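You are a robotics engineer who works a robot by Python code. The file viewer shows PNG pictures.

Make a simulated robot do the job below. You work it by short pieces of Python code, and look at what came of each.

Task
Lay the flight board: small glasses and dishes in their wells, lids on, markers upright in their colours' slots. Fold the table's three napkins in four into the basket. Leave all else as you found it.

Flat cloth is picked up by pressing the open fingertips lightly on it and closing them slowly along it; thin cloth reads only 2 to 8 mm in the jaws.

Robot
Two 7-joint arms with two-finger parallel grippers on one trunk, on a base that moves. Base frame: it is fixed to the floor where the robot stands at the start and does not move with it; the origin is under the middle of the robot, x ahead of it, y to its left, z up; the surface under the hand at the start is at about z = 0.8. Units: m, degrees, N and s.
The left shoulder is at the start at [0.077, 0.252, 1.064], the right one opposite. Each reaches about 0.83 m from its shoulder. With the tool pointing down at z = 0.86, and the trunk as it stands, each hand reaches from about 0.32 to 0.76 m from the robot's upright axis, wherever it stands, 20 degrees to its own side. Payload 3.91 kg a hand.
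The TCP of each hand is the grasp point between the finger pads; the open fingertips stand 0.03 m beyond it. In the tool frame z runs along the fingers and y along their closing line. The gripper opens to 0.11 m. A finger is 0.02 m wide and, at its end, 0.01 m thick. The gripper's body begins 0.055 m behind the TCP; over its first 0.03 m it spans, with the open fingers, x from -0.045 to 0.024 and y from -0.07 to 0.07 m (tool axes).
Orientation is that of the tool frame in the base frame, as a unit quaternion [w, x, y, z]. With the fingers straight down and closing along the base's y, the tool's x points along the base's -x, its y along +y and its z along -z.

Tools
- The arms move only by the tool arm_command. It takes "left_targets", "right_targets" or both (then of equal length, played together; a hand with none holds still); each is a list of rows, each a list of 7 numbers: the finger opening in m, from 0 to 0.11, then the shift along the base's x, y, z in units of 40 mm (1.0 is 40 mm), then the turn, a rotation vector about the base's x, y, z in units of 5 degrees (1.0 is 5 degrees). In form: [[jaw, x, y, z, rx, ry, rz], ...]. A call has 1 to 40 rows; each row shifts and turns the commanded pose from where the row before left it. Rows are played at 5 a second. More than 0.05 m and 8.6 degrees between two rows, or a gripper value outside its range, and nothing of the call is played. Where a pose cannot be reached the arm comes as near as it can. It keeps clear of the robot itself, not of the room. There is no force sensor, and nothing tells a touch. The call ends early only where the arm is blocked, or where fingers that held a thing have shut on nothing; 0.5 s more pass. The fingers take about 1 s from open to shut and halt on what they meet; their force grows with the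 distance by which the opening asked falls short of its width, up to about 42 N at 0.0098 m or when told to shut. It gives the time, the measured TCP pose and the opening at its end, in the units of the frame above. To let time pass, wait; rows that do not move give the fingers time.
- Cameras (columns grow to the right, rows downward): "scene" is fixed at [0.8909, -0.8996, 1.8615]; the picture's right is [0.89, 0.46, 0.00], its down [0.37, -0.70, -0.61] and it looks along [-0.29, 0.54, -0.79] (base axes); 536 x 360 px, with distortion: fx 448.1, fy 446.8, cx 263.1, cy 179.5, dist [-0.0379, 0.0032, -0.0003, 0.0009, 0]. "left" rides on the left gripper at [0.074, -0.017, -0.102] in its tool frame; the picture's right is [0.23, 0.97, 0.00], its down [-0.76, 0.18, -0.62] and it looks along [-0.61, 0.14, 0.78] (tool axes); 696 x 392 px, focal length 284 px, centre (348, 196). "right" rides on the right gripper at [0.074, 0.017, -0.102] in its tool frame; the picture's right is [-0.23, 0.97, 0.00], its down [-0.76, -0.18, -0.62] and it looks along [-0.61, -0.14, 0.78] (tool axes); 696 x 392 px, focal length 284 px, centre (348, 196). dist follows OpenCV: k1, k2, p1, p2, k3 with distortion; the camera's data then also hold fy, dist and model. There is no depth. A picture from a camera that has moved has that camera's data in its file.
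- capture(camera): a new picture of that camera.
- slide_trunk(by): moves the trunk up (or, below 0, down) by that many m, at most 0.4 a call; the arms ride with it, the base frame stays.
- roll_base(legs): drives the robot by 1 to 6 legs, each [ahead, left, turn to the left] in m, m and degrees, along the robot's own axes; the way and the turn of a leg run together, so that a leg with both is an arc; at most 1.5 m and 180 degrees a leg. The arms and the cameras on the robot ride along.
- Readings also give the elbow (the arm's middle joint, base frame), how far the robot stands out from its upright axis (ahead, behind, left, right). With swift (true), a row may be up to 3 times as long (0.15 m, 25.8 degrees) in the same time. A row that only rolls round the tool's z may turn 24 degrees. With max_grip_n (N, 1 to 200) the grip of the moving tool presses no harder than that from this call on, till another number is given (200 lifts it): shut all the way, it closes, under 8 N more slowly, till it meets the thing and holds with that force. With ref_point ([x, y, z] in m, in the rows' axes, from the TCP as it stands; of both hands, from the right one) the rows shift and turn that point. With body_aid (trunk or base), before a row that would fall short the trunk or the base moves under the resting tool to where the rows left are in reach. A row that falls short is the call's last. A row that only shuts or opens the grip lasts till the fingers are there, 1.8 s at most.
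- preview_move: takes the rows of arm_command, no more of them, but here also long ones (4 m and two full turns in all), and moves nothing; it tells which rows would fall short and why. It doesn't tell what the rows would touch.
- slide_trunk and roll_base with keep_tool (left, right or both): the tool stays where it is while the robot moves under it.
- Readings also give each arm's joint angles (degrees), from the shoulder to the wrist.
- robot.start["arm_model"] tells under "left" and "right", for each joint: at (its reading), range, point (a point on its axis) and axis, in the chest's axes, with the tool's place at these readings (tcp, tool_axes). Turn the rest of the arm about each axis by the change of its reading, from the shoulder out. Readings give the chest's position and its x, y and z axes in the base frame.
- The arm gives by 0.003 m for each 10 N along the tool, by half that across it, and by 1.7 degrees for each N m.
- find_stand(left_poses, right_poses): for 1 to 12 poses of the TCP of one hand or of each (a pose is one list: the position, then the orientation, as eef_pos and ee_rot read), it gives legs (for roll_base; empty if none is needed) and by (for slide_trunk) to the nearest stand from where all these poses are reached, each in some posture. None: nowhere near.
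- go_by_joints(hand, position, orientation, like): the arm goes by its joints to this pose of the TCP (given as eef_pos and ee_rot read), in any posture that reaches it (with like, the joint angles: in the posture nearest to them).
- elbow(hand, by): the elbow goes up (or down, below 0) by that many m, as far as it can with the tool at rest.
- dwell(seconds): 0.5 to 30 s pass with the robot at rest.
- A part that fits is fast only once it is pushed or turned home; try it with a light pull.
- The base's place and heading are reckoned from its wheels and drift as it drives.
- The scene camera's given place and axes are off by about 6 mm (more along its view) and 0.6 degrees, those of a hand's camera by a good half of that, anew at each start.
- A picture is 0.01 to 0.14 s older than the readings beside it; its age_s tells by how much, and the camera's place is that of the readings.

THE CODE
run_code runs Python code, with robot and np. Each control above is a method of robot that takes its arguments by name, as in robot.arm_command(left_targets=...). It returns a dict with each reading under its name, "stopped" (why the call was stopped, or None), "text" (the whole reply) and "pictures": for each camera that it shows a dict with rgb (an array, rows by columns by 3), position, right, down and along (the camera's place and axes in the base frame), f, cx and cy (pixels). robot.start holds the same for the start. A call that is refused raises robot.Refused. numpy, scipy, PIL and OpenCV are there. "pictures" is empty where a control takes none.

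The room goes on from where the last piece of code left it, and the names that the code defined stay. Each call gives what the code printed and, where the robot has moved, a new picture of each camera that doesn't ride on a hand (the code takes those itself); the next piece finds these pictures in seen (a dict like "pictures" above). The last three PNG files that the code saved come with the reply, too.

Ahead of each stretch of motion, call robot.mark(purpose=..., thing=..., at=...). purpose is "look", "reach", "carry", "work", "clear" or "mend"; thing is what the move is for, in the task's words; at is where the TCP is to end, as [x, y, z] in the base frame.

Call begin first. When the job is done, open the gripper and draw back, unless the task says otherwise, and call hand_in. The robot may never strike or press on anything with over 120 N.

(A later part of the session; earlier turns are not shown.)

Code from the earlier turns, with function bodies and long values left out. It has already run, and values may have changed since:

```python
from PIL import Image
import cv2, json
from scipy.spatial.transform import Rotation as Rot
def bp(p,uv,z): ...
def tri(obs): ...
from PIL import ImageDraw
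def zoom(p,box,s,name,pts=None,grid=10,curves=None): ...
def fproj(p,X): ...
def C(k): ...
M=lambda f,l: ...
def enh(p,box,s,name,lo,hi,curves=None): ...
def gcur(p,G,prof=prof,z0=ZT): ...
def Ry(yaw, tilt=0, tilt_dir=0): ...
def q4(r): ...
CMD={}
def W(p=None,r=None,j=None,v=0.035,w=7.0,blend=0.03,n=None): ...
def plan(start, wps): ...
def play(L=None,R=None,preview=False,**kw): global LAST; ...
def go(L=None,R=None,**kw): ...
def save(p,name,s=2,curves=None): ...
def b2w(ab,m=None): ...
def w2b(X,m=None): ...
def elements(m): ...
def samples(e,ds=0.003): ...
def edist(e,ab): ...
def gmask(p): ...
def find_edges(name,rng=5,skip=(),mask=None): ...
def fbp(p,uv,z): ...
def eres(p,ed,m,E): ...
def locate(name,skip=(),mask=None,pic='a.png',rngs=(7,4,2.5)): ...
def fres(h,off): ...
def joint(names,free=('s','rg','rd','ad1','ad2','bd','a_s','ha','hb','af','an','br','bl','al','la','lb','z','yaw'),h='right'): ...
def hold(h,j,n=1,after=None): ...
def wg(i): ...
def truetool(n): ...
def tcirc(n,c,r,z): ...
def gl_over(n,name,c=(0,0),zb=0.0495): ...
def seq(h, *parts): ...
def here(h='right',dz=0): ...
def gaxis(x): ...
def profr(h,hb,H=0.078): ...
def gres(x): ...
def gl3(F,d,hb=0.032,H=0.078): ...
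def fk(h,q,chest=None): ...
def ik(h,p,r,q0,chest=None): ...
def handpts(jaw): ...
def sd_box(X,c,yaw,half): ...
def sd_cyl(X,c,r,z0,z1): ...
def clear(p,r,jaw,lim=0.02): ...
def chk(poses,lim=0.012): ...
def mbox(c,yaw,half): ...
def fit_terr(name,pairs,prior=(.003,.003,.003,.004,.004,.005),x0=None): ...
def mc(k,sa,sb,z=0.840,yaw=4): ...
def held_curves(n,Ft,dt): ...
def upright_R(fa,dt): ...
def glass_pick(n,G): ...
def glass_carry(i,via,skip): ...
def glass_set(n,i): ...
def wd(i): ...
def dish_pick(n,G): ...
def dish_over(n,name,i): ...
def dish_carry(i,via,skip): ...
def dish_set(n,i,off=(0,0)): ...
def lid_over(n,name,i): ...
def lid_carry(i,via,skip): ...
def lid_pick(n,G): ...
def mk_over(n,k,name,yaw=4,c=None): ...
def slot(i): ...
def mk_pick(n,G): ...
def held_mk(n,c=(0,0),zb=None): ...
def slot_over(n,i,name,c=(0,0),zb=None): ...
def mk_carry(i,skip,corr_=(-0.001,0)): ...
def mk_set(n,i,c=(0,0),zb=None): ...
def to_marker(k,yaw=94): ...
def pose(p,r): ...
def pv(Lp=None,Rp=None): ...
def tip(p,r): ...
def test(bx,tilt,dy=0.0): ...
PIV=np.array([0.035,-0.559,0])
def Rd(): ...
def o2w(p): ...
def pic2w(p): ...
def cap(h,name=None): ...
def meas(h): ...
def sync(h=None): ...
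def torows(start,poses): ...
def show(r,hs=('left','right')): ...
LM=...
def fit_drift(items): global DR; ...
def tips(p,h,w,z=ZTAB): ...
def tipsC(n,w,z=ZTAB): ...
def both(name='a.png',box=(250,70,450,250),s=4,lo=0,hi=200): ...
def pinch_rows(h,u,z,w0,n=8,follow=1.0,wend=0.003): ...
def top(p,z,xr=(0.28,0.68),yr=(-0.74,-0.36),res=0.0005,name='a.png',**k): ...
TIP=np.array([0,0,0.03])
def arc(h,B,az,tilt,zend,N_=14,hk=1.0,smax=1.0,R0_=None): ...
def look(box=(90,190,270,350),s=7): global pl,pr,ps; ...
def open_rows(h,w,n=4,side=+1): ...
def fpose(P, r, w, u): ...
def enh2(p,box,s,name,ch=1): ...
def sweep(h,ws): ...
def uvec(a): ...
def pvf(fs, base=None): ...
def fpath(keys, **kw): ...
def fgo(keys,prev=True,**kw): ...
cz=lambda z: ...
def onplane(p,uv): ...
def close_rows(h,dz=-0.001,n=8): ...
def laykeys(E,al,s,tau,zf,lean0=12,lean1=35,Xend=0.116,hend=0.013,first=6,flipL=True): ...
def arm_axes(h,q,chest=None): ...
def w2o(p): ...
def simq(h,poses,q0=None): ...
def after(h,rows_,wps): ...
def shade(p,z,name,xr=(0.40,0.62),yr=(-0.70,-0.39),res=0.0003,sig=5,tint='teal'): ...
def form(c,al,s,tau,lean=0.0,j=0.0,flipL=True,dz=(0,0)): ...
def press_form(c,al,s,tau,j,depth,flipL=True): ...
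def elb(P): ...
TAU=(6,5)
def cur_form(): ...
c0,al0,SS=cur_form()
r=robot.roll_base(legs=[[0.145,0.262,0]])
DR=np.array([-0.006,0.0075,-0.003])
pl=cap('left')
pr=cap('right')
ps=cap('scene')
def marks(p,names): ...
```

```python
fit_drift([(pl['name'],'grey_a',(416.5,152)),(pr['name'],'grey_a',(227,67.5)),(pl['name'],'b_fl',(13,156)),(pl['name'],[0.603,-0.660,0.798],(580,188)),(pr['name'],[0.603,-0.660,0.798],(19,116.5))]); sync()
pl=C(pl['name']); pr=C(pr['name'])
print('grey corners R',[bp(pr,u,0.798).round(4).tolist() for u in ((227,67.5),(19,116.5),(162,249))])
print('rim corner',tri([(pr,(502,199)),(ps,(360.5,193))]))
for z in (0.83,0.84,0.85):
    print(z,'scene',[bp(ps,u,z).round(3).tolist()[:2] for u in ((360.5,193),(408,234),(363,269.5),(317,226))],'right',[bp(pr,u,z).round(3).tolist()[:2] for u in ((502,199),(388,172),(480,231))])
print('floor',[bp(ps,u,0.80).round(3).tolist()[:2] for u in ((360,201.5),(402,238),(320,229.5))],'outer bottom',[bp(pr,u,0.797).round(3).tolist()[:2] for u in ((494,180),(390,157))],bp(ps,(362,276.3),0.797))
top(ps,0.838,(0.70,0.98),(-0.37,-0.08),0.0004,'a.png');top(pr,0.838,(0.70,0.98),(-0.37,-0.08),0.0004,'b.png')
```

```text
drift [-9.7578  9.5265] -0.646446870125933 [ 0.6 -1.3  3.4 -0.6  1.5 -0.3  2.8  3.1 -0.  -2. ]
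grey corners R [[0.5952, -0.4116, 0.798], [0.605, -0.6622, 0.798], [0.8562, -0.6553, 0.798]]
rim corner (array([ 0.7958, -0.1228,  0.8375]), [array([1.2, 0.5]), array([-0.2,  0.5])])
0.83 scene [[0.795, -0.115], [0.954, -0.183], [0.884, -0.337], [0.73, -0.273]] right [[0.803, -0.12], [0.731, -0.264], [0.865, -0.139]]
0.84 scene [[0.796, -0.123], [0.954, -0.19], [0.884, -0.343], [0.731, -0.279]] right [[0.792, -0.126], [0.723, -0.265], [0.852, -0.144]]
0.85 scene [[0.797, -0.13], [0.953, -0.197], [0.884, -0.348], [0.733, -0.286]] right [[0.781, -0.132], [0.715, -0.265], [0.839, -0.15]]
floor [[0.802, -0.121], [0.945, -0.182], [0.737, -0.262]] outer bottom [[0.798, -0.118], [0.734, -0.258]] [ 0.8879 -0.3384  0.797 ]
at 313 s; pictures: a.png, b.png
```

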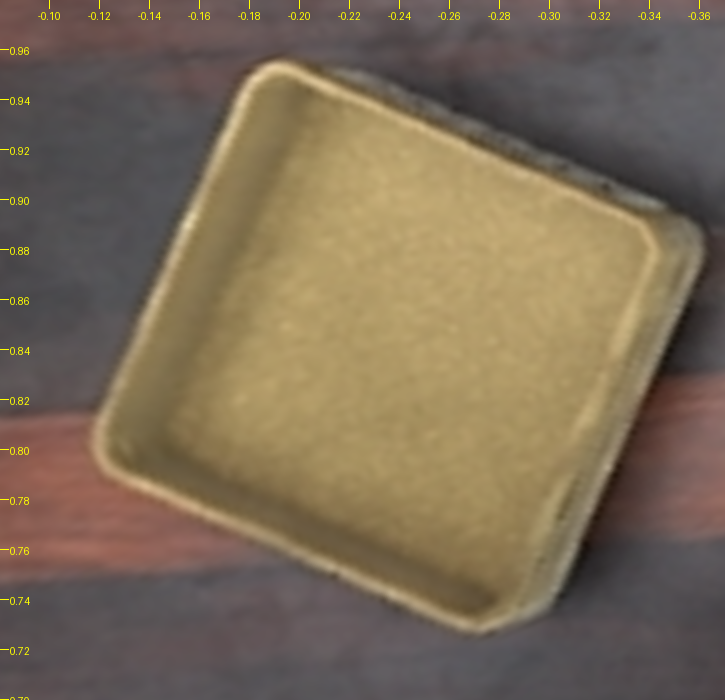

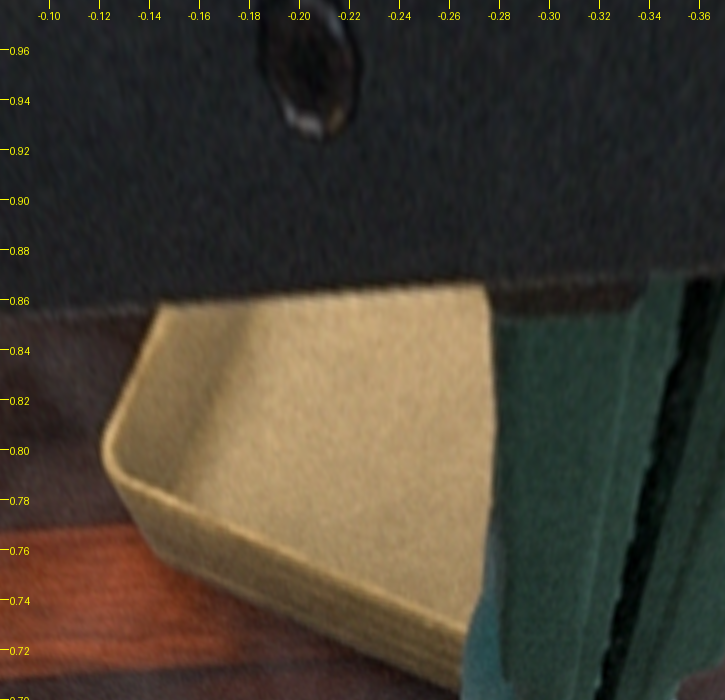

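```python
BC=np.array([0.841,-0.232,0]); AB=67.4; nb=uvec(AB-90); RIM=BC+nb*0.089
def bkeys(s,tau,x0=-0.03,zf=0.801,lean=35,off=0.0,Xend=0.132):
    o=uvec(AB)*off
    F=lambda X,z,le,al=AB: form(RIM-nb*X+o+[0,0,z],al,s,tau,le)
    c,al0,_=cur_form()
    return [(F(0.08,0.985,lean*0.6,al0+(AB-al0)*0.7),8,0.03),(F(x0,0.972,lean),4.5,0.015),(F(x0,0.918,lean),2.5,0.012),(F(0.03,0.905,lean),2.5,0.012),(F(0.07,0.876,lean),2.5,0.012),(F(0.105,zf+0.044,lean),2.5,0.01),(F(Xend,zf+0.018,lean),2.5,0)]
for x0,lean in ((-0.03,35),(-0.03,42),(-0.015,35),(0.0,35),(0.02,30)):
    P=fpath(bkeys(SS,TAU,x0,lean=lean,off=0.003)); print('---',x0,lean); elb(P)
    t=robot.preview_move(**{h+'_targets':torows(CMD[h],P[h]) for h in P})['text']; print(t[:420])
```

```text
--- -0.03 35
left min elbow z 1.120 q7 range 68 149 q6 84 ik err 0.0
right min elbow z 1.074 q7 range -20 80 q6 102 ik err 0.0
every row is in reach
--- -0.03 42
left min elbow z 1.131 q7 range 69 165 q6 83 ik err 0.0
right min elbow z 1.077 q7 range -11 80 q6 103 ik err 0.0
every row is in reach
--- -0.015 35
left min elbow z 1.134 q7 range 68 149 q6 84 ik err 0.0
right min elbow z 1.074 q7 range -16 80 q6 102 ik err 0.0
every row is in reach
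--- 0.0 35
left min elbow z 1.145 q7 range 68 149 q6 84 ik err 0.0
right min elbow z 1.073 q7 range -12 80 q6 102 ik err 0.0
every row is in reach
--- 0.02 30
left min elbow z 1.151 q7 range 68 134 q6 84 ik err 0.0
right min elbow z 1.070 q7 range -13 80 q6 102 ik err 0.0
every row is in reach
at 316 s; pictures: scene
```

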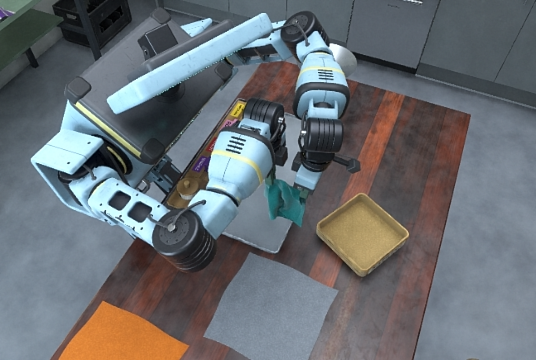

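```python
BK=bkeys(SS,TAU,-0.03,lean=33,off=0.003)
robot.mark(purpose='carry',thing='teal napkin to the basket',at=[float(x) for x in BK[-1][0]['left'][0]])
r=fgo(BK[:4])
pl=cap('left');pr=cap('right');ps=cap('scene')
both('a.png',(130,0,570,260),2); zoom(ps,(280,150,440,290),7,'c.png')
```

```text
clearances mm {}
clearances mm {}
every row is in reach
left pos [ 0.9    -0.2024  0.9303] err mm [ 0.3 -0.2  0.3] rot err [-0.1 -0.3  0. ] grip 0.004 q [141.7, 15.1, -123.6, 65.4, -66.1, 40.9, 109.6] elbow [0.57, 0.0271, 1.158]
right pos [ 0.8633 -0.2905  0.9302] err mm [-0.4 -1.9  0.1] rot err [-0.2 -0.   0.2] grip 0.002 q [129.9, 1.6, -98.8, 62.5, 68.2, -77.6, -4.5] elbow [0.591, -0.5189, 1.1041]
t 319.9 stopped None trunk [-0.325, 0.19]
at 320 s; pictures: scene, a.png, c.png
```

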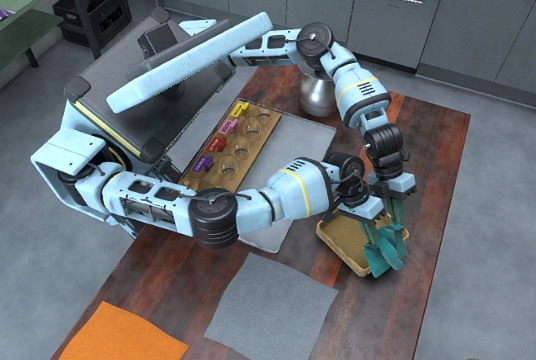

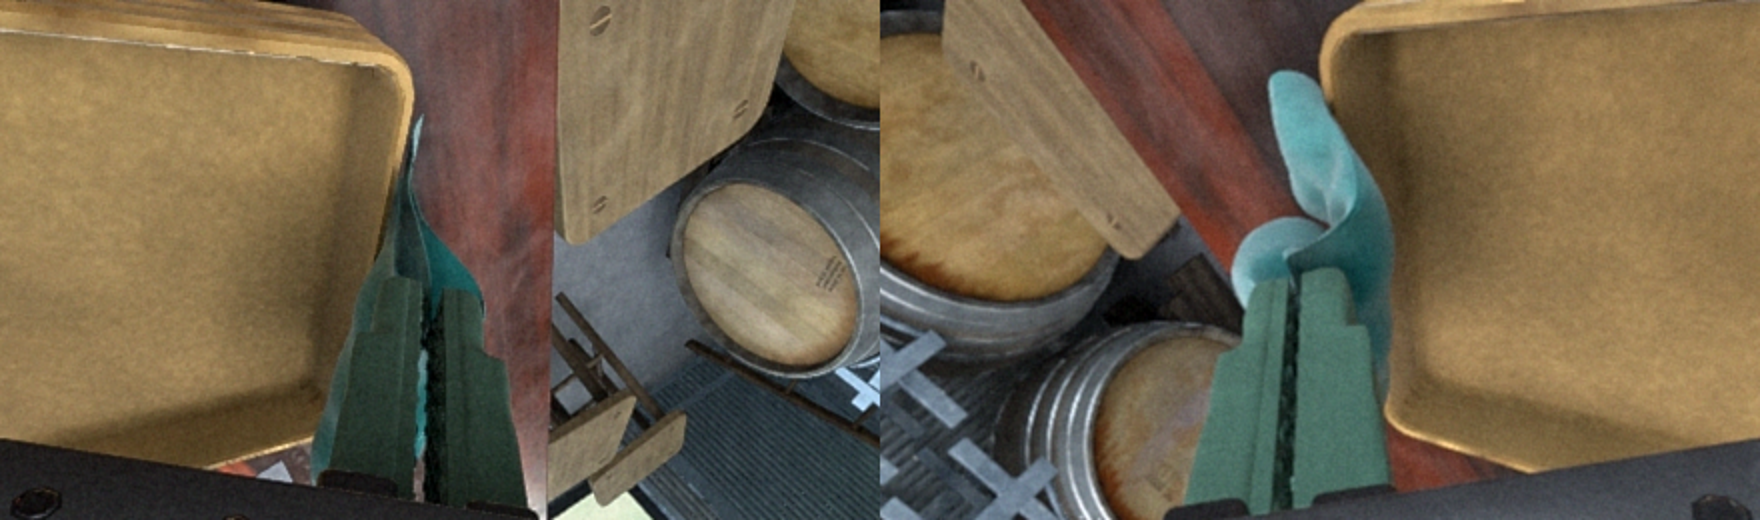

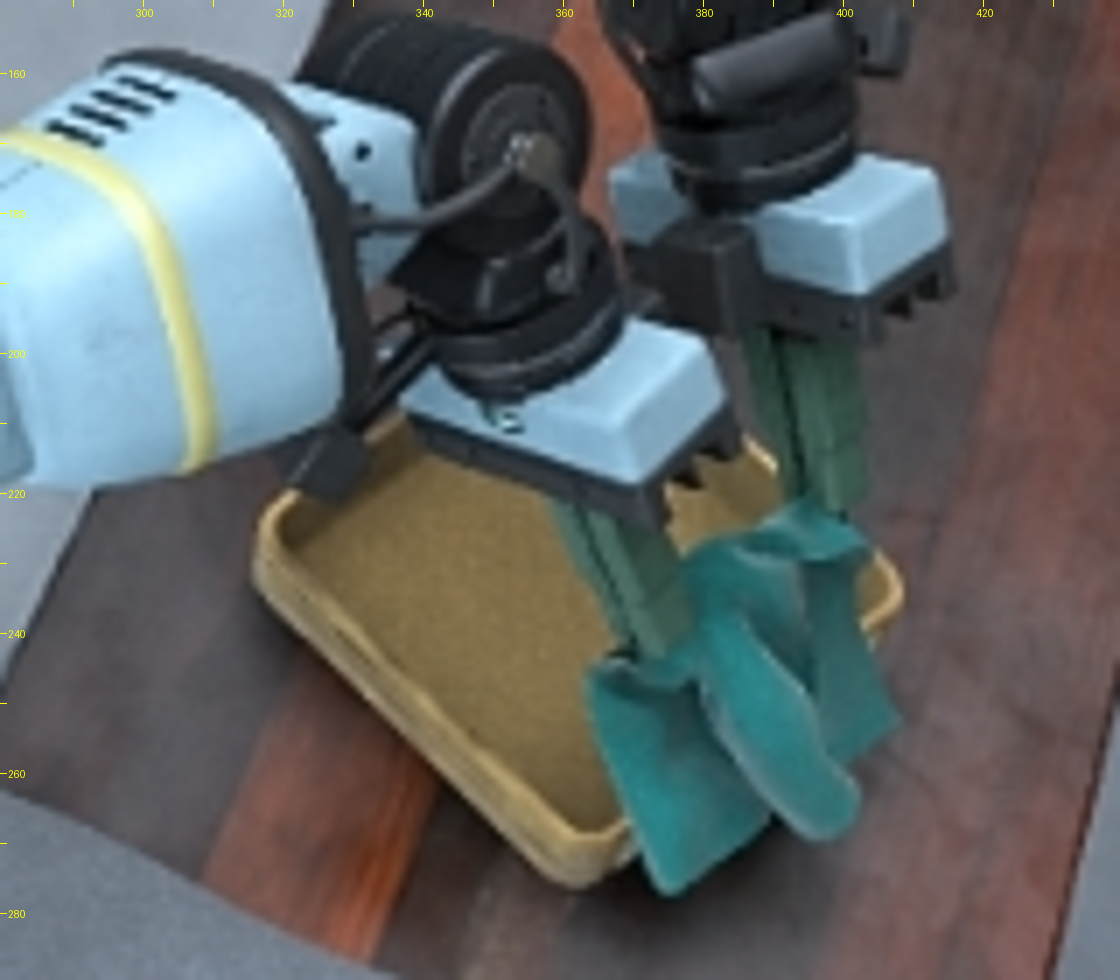

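```python
r=fgo(BK[4:])
pl=cap('left');pr=cap('right');ps=cap('scene')
both('a.png',(130,0,570,260),2); zoom(ps,(280,150,440,290),7,'c.png')
```

```text
clearances mm {'fing/basket': -20.0}
clearances mm {'fing/basket': -20.0}
every row is in reach
left pos [ 0.8054 -0.1635  0.8431] err mm [-0.1 -0.5 -0.9] rot err [-0.1  0.1  0. ] grip 0.004 q [139.5, 30.5, -124.4, 95.7, -99.5, 35.0, 139.0] elbow [0.5469, 0.111, 1.131]
right pos [ 0.7687 -0.2501  0.8436] err mm [-0.9 -0.7 -0.5] rot err [-0.2  0.   0.4] grip 0.002 q [125.6, 1.3, -104.0, 82.3, 61.3, -80.6, 17.4] elbow [0.5939, -0.519, 1.07]
t 322.8 stopped None trunk [-0.325, 0.19]
at 323 s; pictures: scene, a.png, c.png
```

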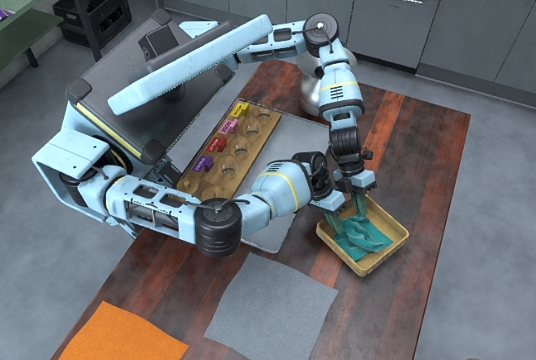

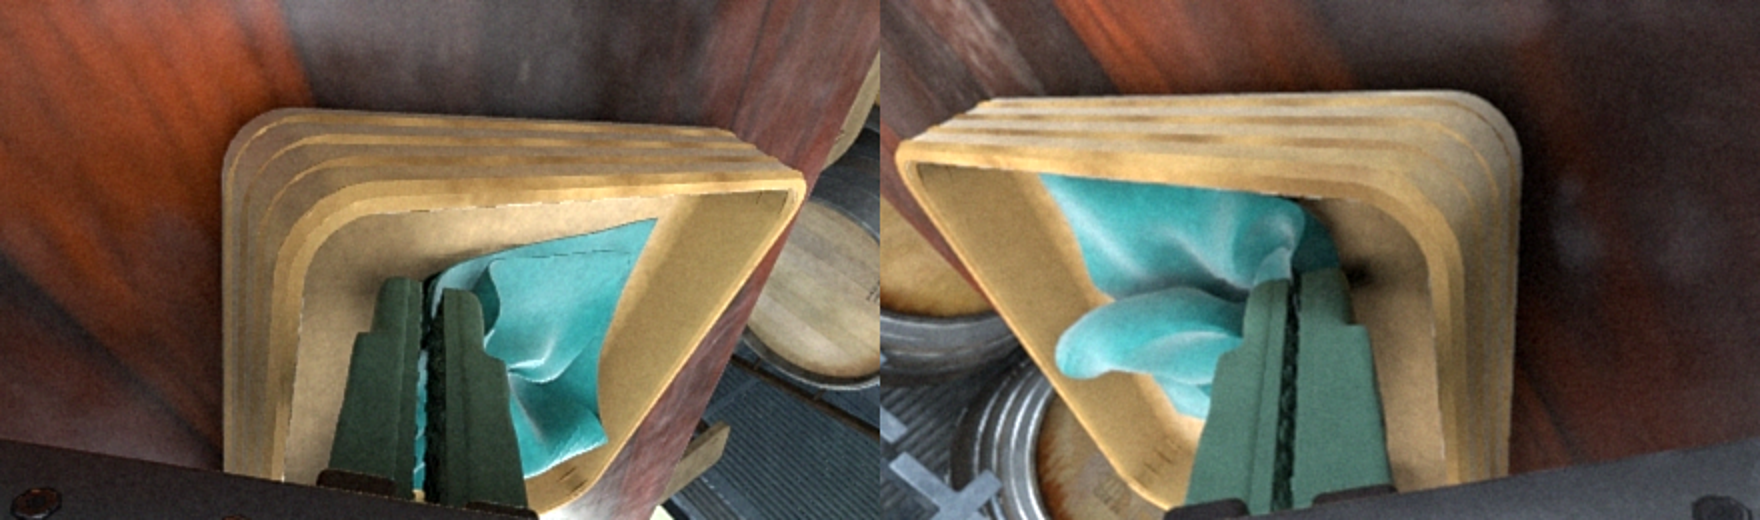

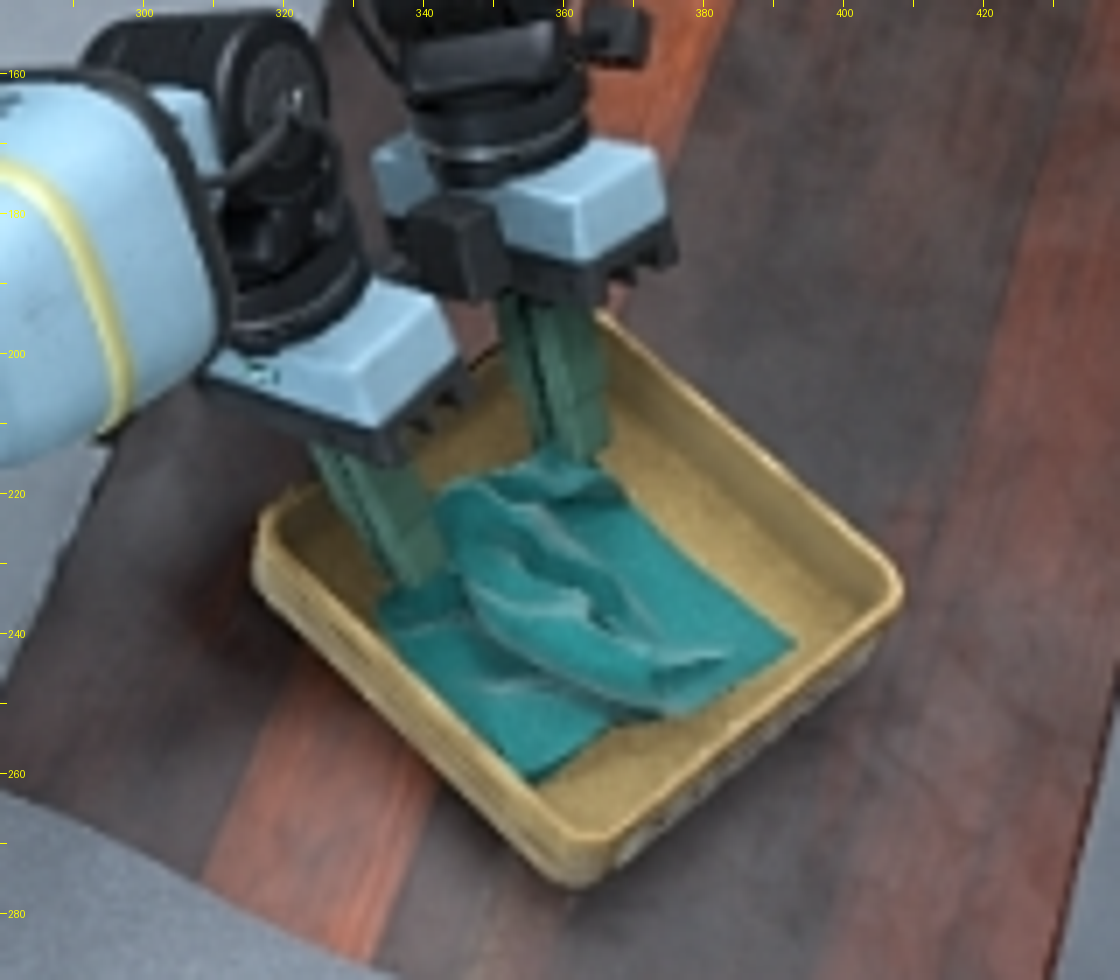

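```python
oR=open_rows('right',0.028,3); axr=oR[-1][1].apply([0,0,1])
tr=oR[-1][0]+oR[-1][1].apply(TIP)
rr=form([0,0,0],AB,0,(0,14),22)['right'][1]
R=after('right',oR,[W(oR[-1][0]-axr*0.035,None,0.028,n=2,blend=0.012),W(*tip(tr+[0.005,-0.012,0.06],rr),0.028,n=3)])
robot.mark(purpose='clear',thing='teal napkin',at=[float(x) for x in R[-1][0]])
r=play(None,R,preview=True)
if 'every row' in r['text']:
    r=play(None,R)
    pl=cap('left');pr=cap('right');ps=cap('scene')
    zoom(pl,(280,70,540,270),4,'a.png');zoom(pr,(150,40,450,260),4,'b.png'); zoom(ps,(300,180,420,290),9,'c.png')
```

```text
every row is in reach
right pos [ 0.7885 -0.2731  0.9133] err mm [-0.  -0.8 -0.3] rot err [ 0.2 -0.  -0. ] grip 0.028 q [127.7, 11.1, -93.7, 83.1, 72.6, -75.6, 4.7] elbow [0.592, -0.5751, 1.0919]
t 325.0 stopped None trunk [-0.325, 0.19]
at 325 s; pictures: scene, a.png, b.png, c.png
```

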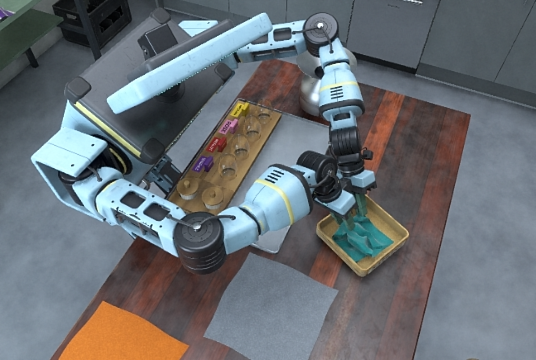

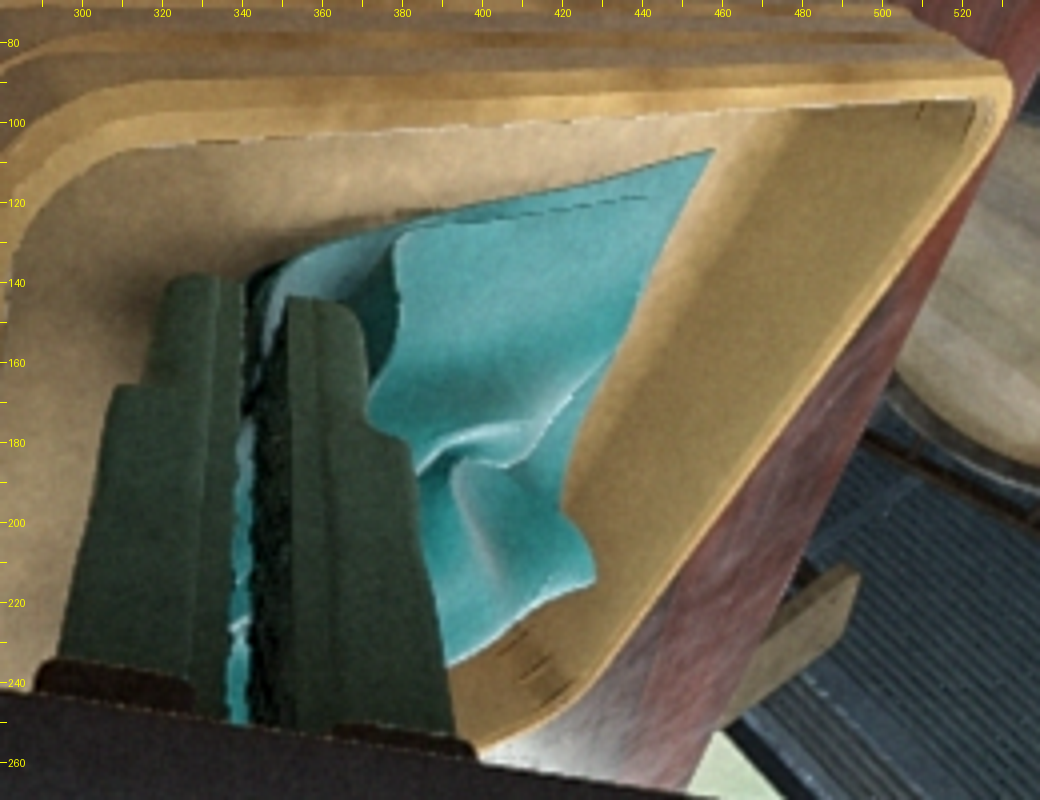

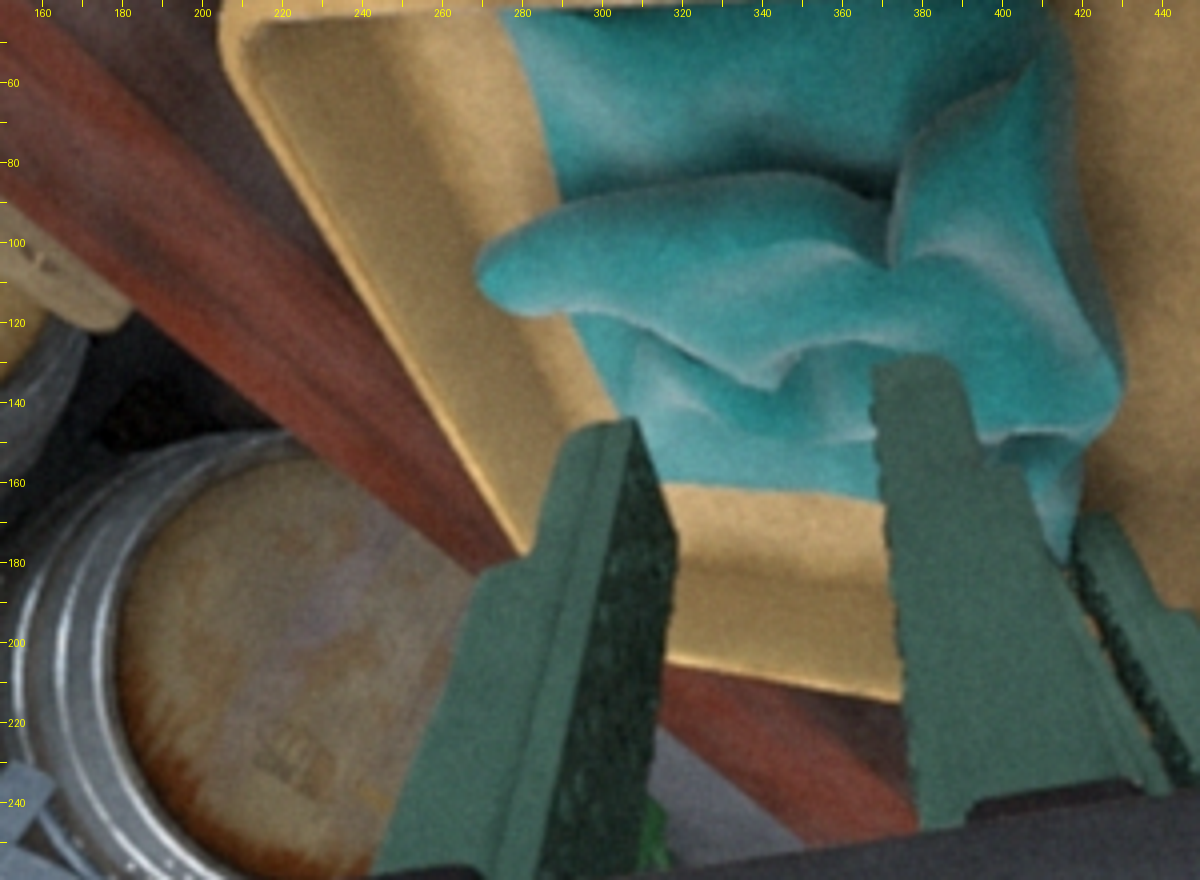

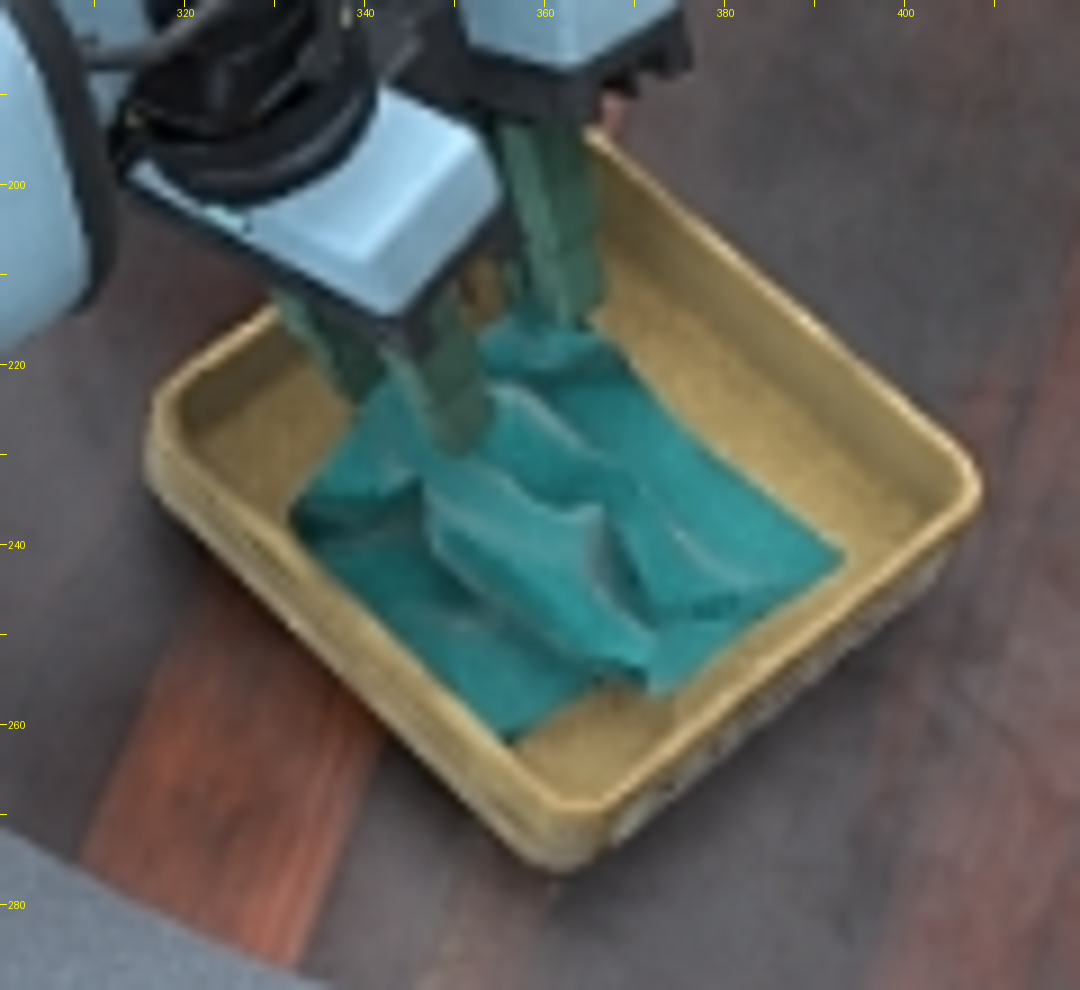

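```python
print(tri([(pr,(342,136)),(ps,(366,236))]),tri([(pr,(268,108)),(ps,(371.5,256.5))]),tri([(pl,(428,214)),(ps,(371.5,256.5))]),tri([(pl,(428,214)),(pr,(268,108))]))
oL=open_rows('left',0.028,3); axl=oL[-1][1].apply([0,0,1]); tl=oL[-1][0]+oL[-1][1].apply(TIP)
rS=Ry(AB+90,12,AB-90)
L=after('left',oL,[W(oL[-1][0]-axl*0.04,None,0.028,n=2,blend=0.012),W(*tip([0.845,-0.205,0.885],rS),0.0,n=13)])
R=plan(CMD['right'],[W(*tip([0.745,-0.50,0.93],Ry(85,5,0)),0.04,n=9,blend=0.05),W(*tip([0.73,-0.62,0.90],Ry(92)),0.04,n=6)])
P={'left':L,'right':R}; elb(P)
robot.mark(purpose='mend',thing='teal napkin, standing edge',at=[float(x) for x in L[-1][0]])
r=play(L,R,preview=True)
if 'every row' in r['text']:
    r=play(L,R)
    pl=cap('left');pr=cap('right');ps=cap('scene')
    zoom(pl,(150,0,550,260),3,'a.png'); zoom(ps,(300,180,420,290),9,'c.png'); save(pr,'b.png')
```

```text
(array([ 0.8567, -0.2354,  0.8188]), [array([0.5, 1.3]), array([-0.1,  0.4])]) (array([ 0.8907, -0.2883,  0.8265]), [array([-0.6, -2.2]), array([ 0.4, -0.5])]) (array([ 0.8898, -0.291 ,  0.8273]), [array([ 0.7, -0.4]), array([-0.3,  0. ])]) (array([ 0.8879, -0.2877,  0.829 ]), [array([0.7, 0.2]), array([ 0.6, -0.6])])
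left min elbow z 1.133 q7 range 26 138 q6 70 ik err 0.0
right min elbow z 1.093 q7 range -54 1 q6 95 ik err 0.0
every row is in reach
left pos [ 0.8387 -0.2029  0.9143] err mm [-0.5 -0.3 -0. ] rot err [ 0.   0.2 -0.2] grip 0.0 q [137.4, 13.4, -111.0, 64.7, -74.2, 70.4, 25.7] elbow [0.5779, 0.013, 1.137]
right pos [ 0.7299 -0.621   0.9287] err mm [-0.1 -1.  -1.3] rot err [ 0.2  0.  -0.2] grip 0.0388 q [130.5, 53.5, -91.9, 91.5, 95.1, -94.5, -54.0] elbow [0.4829, -0.7909, 1.0921]
t 329.1 stopped None trunk [-0.325, 0.19]
at 329 s; pictures: scene, a.png, c.png, b.png
```

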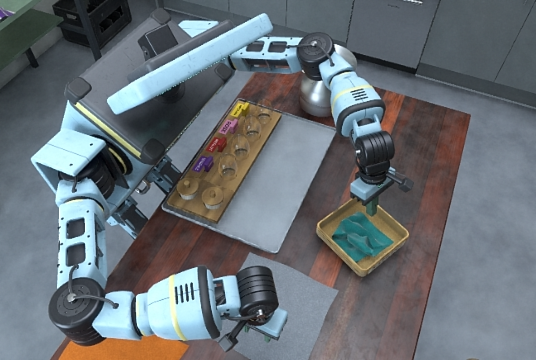

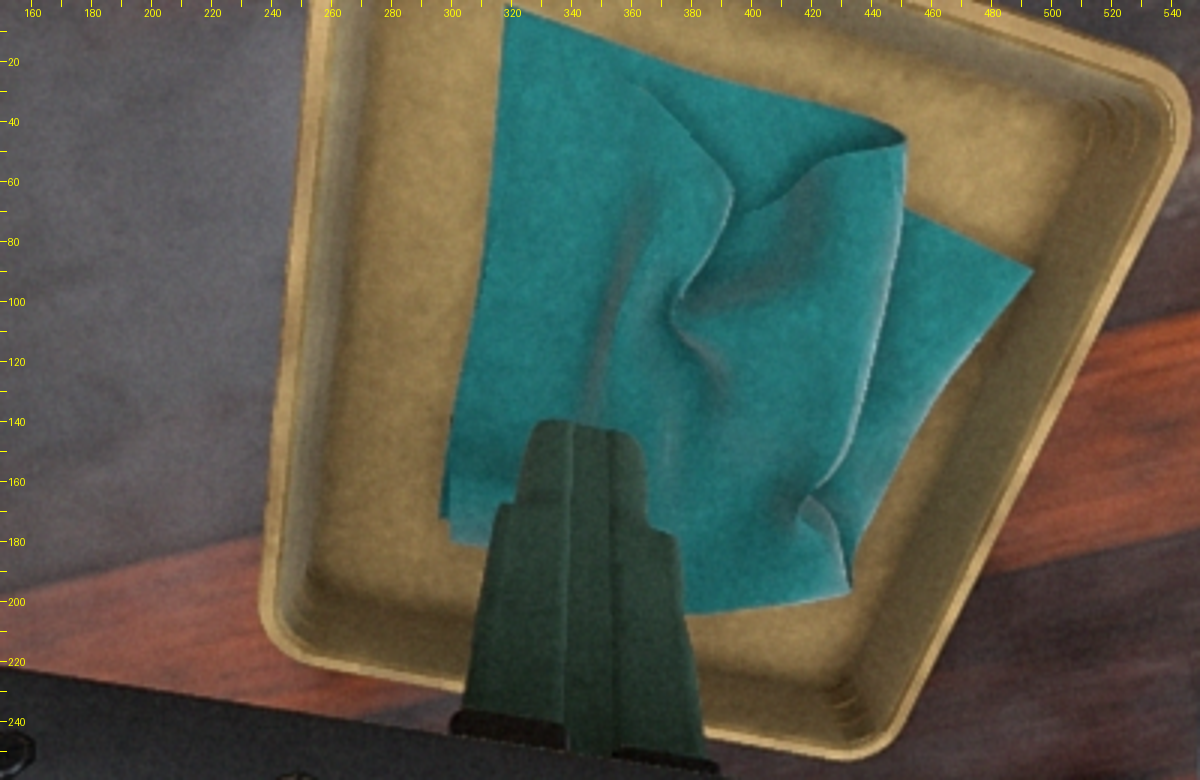

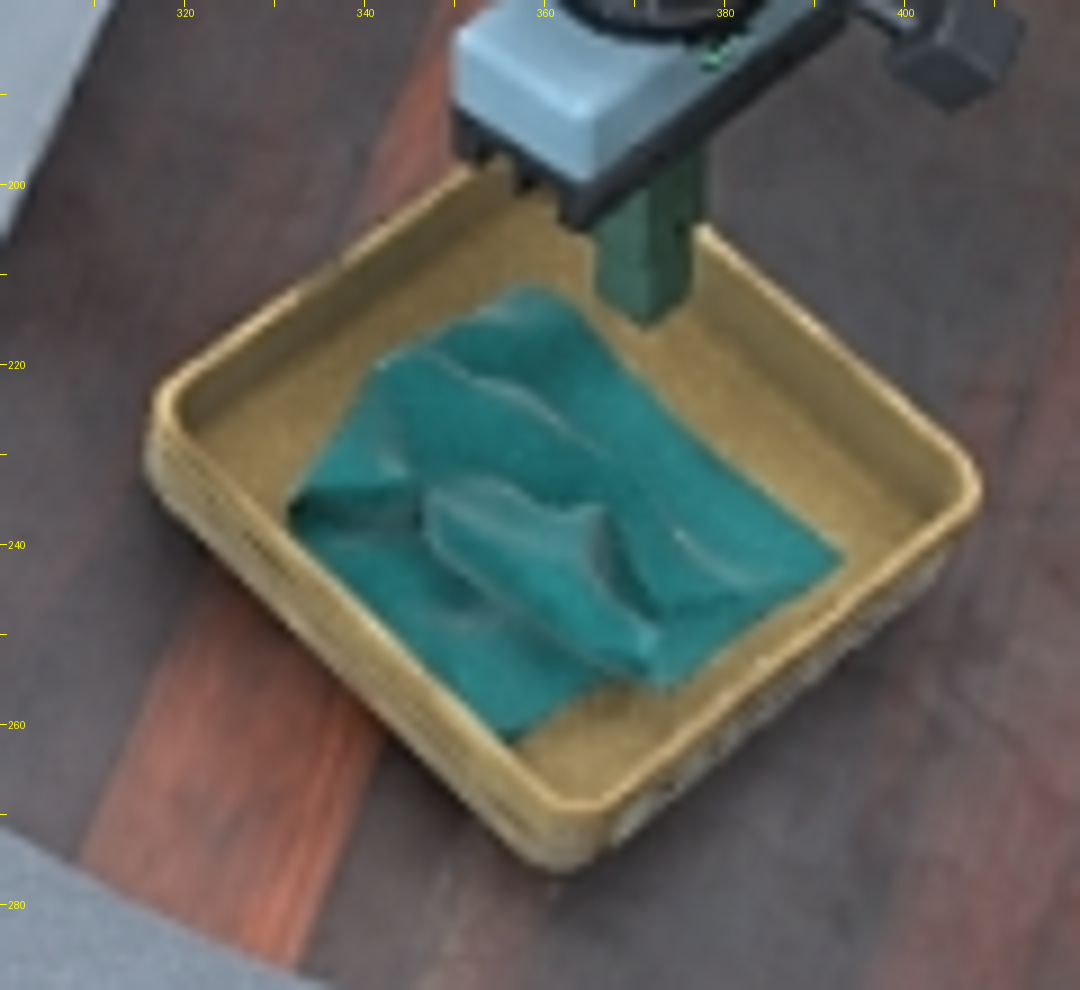

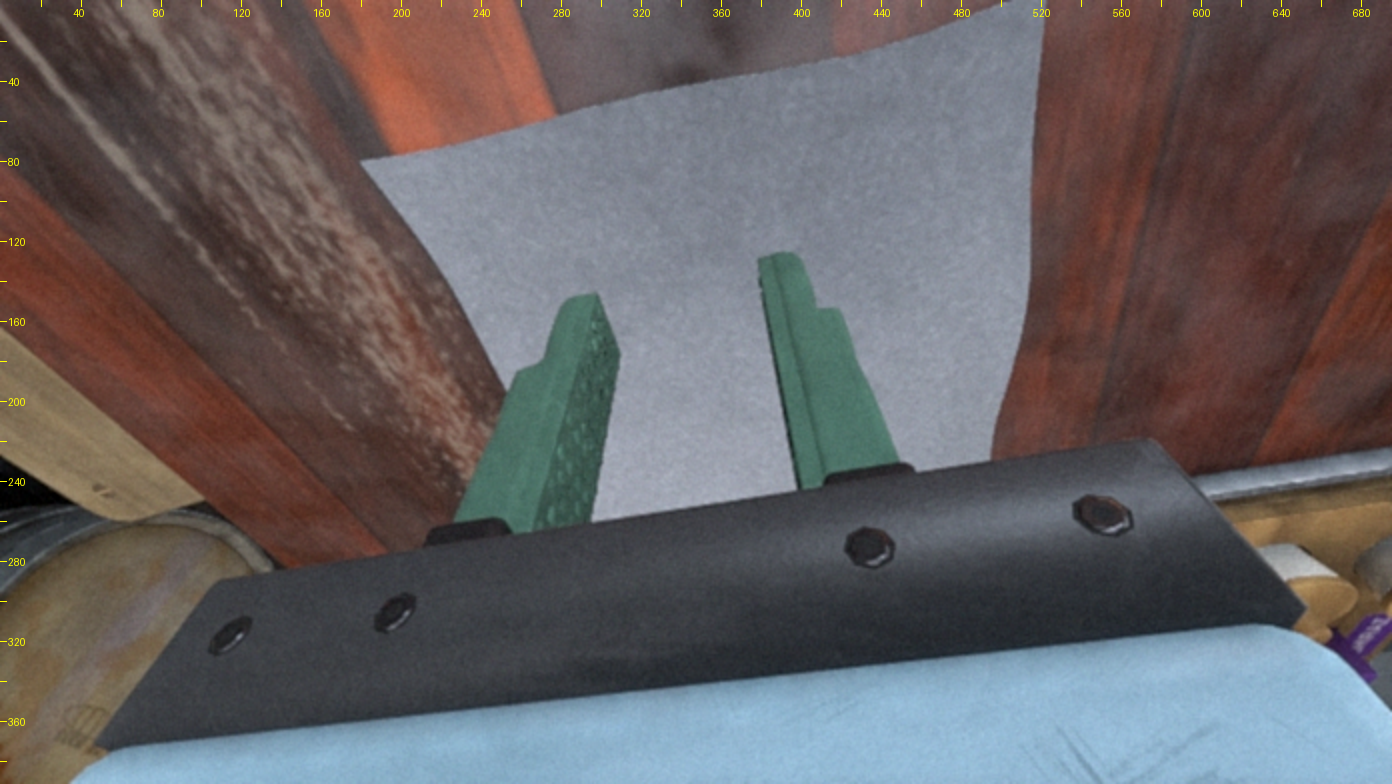

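```python
db=uvec(AB)
def bco(X): return np.array([(X-BC)[:2]@nb[:2],(X-BC)[:2]@db[:2]])*1000
def btop(p,z,name,R=0.105,res=0.00025,marks=()):
    a=np.arange(R,-R,-res); A,B=np.meshgrid(a,a,indexing='ij')
    X=BC+A.reshape(-1,1)*nb+B.reshape(-1,1)*db+[0,0,z]
    uv=fproj(p,X).astype(np.float32); im=Image.fromarray(cv2.remap(p['rgb'],uv[:,0].reshape(A.shape),uv[:,1].reshape(A.shape),cv2.INTER_CUBIC)); dr=ImageDraw.Draw(im)
    for k in range(-100,101,20):
        t=(R-k/1000)/res; dr.text((2,t-5),'- %d'%k,fill='yellow'); dr.text((t-2,2),'|%d'%k,fill='yellow')
    im.save(name)
btop(pl,0.805,'a.png'); btop(ps,0.805,'b.png'); zoom(ps,(150,85,290,230),7,'c.png')
for a,b in (((450,47),(371.5,256)),((375,103),(366,236)),((317,2),(393.5,241.5)),((493,89),(356,262)),((432,197),(331.5,236.5))):
    X,e=tri([(pl,a),(ps,b)]); print(bco(X).round(0),X[2].round(3),e)
print('rim',[bco(bp(pl,u,0.837)).round(0) for u in ((252,5),(243,200),(330,225),(440,248),(490,170),(542,50),(500,15))])
```

```text
[ 64. -34.] 0.825 [array([ 0.1, -4.6]), array([-0.9, -0.5])]
[16.  3.] 0.82 [array([-0. ,  0.8]), array([0.2, 0.2])]
[70. 56.] 0.805 [array([-0.7, -2.1]), array([-0.4, -0.1])]
[ 48. -75.] 0.821 [array([ 0.9, -6.2]), array([-1.3, -0.9])]
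[-46. -66.] 0.816 [array([ 0.8, -2.8]), array([-0.5, -0.8])]
rim [array([56., 88.]), array([-70.,  86.]), array([-80.,  17.]), array([-85., -80.]), array([-10., -91.]), array([ 72., -88.]), array([ 83., -53.])]
at 329 s; pictures: a.png, b.png, c.png
```

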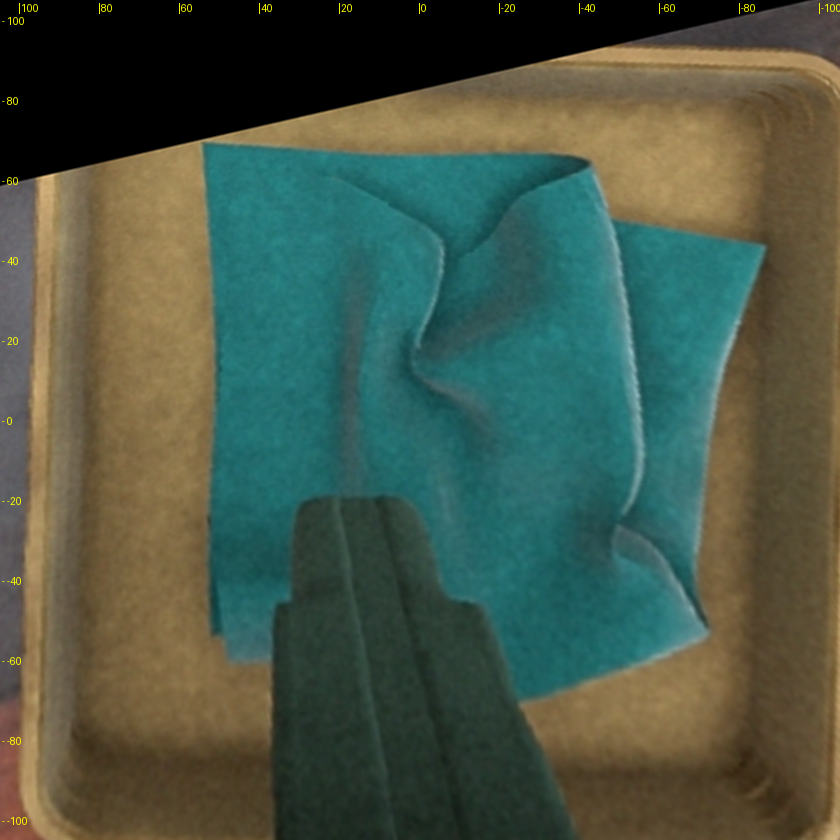

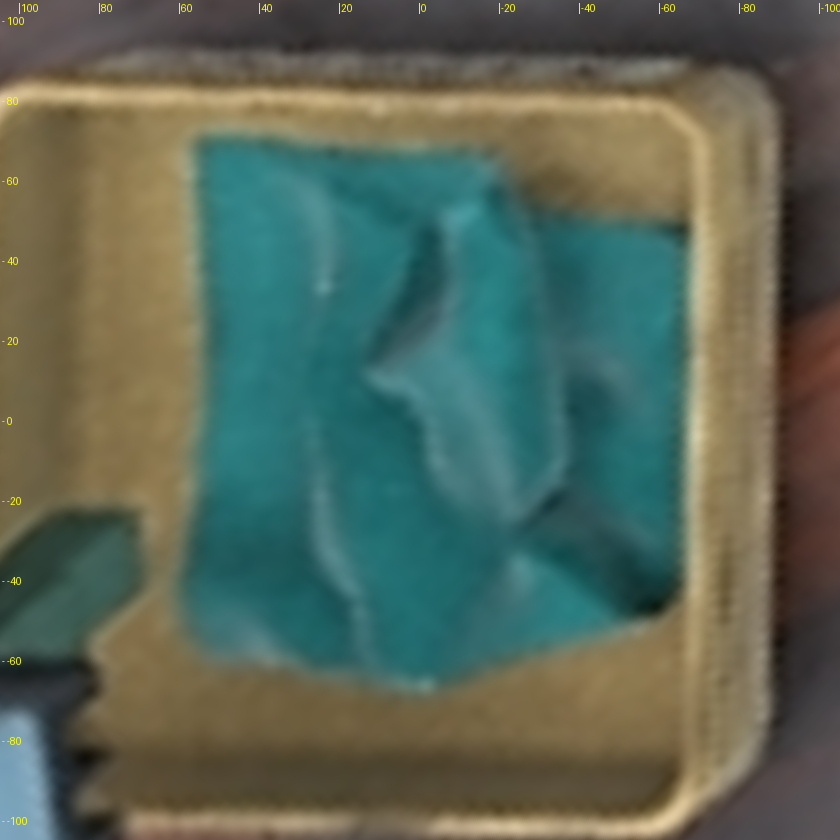

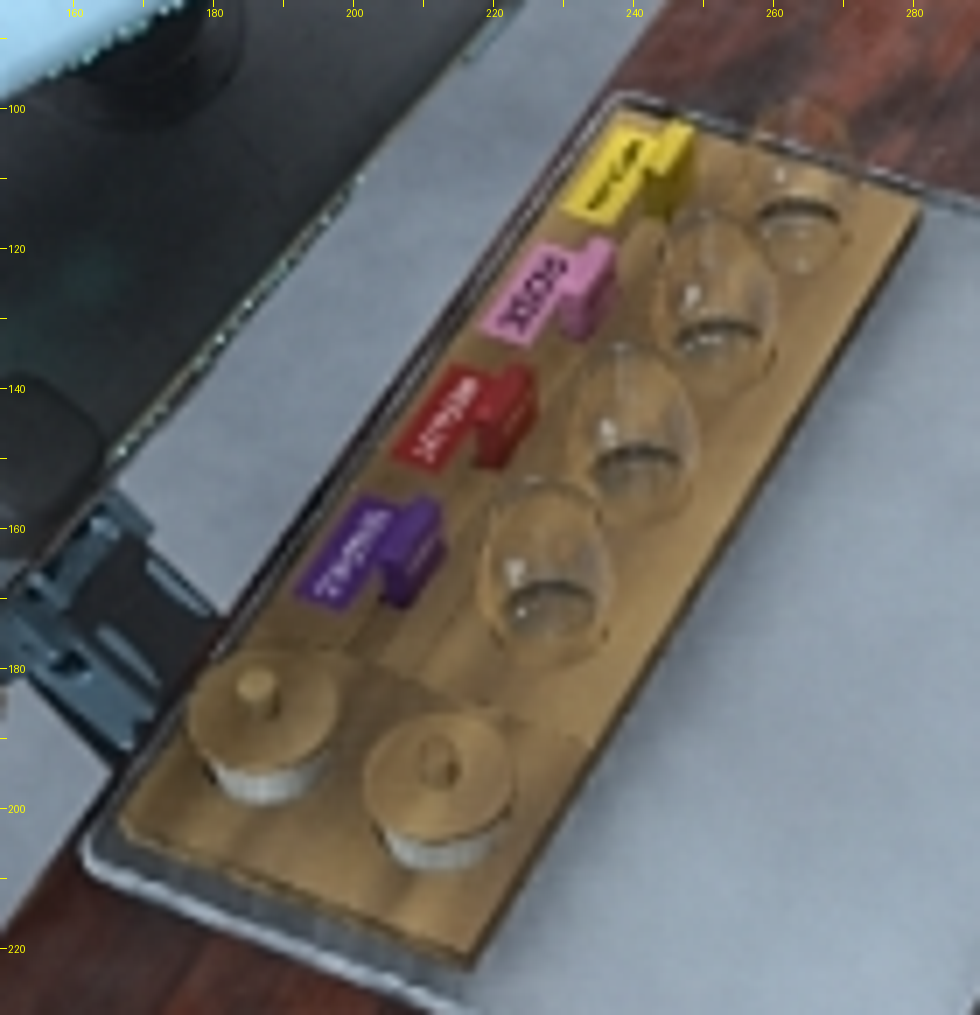

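```python
rS=Rot.from_rotvec(-nb*np.radians(2.5))*Ry(AB+90,12,AB-90)
y_=rS.apply([0,1,0]); y_=y_*np.sign(y_[:2]@db[:2]); print('pin side lower by',y_[2])
PIN=BC+nb*0.026+db*0.025+[0,0,0.806]
pe=fpose(PIN,rS,0.0,db)
L=plan(CMD['left'],[W(pe+[0,0,0.03],rS,0.0,n=3,blend=0.012),W(pe+[0,0,0.006],n=2,blend=0.003),W(pe,n=2)])
r=play(L,None); pl=cap('left'); zoom(pl,(200,40,560,260),3,'a.png')
```

```text
pin side lower by -0.04361938736533599
left pos [ 0.8671 -0.2208  0.8362] err mm [-0.3 -0.8  0.7] rot err [ 0.2 -0.2 -0.1] grip 0.0 q [127.0, 6.6, -110.7, 50.1, -75.0, 65.7, 19.2] elbow [0.5899, -0.026, 1.078]
t 330.9 stopped None trunk [-0.325, 0.19]
at 331 s; pictures: scene, a.png
```

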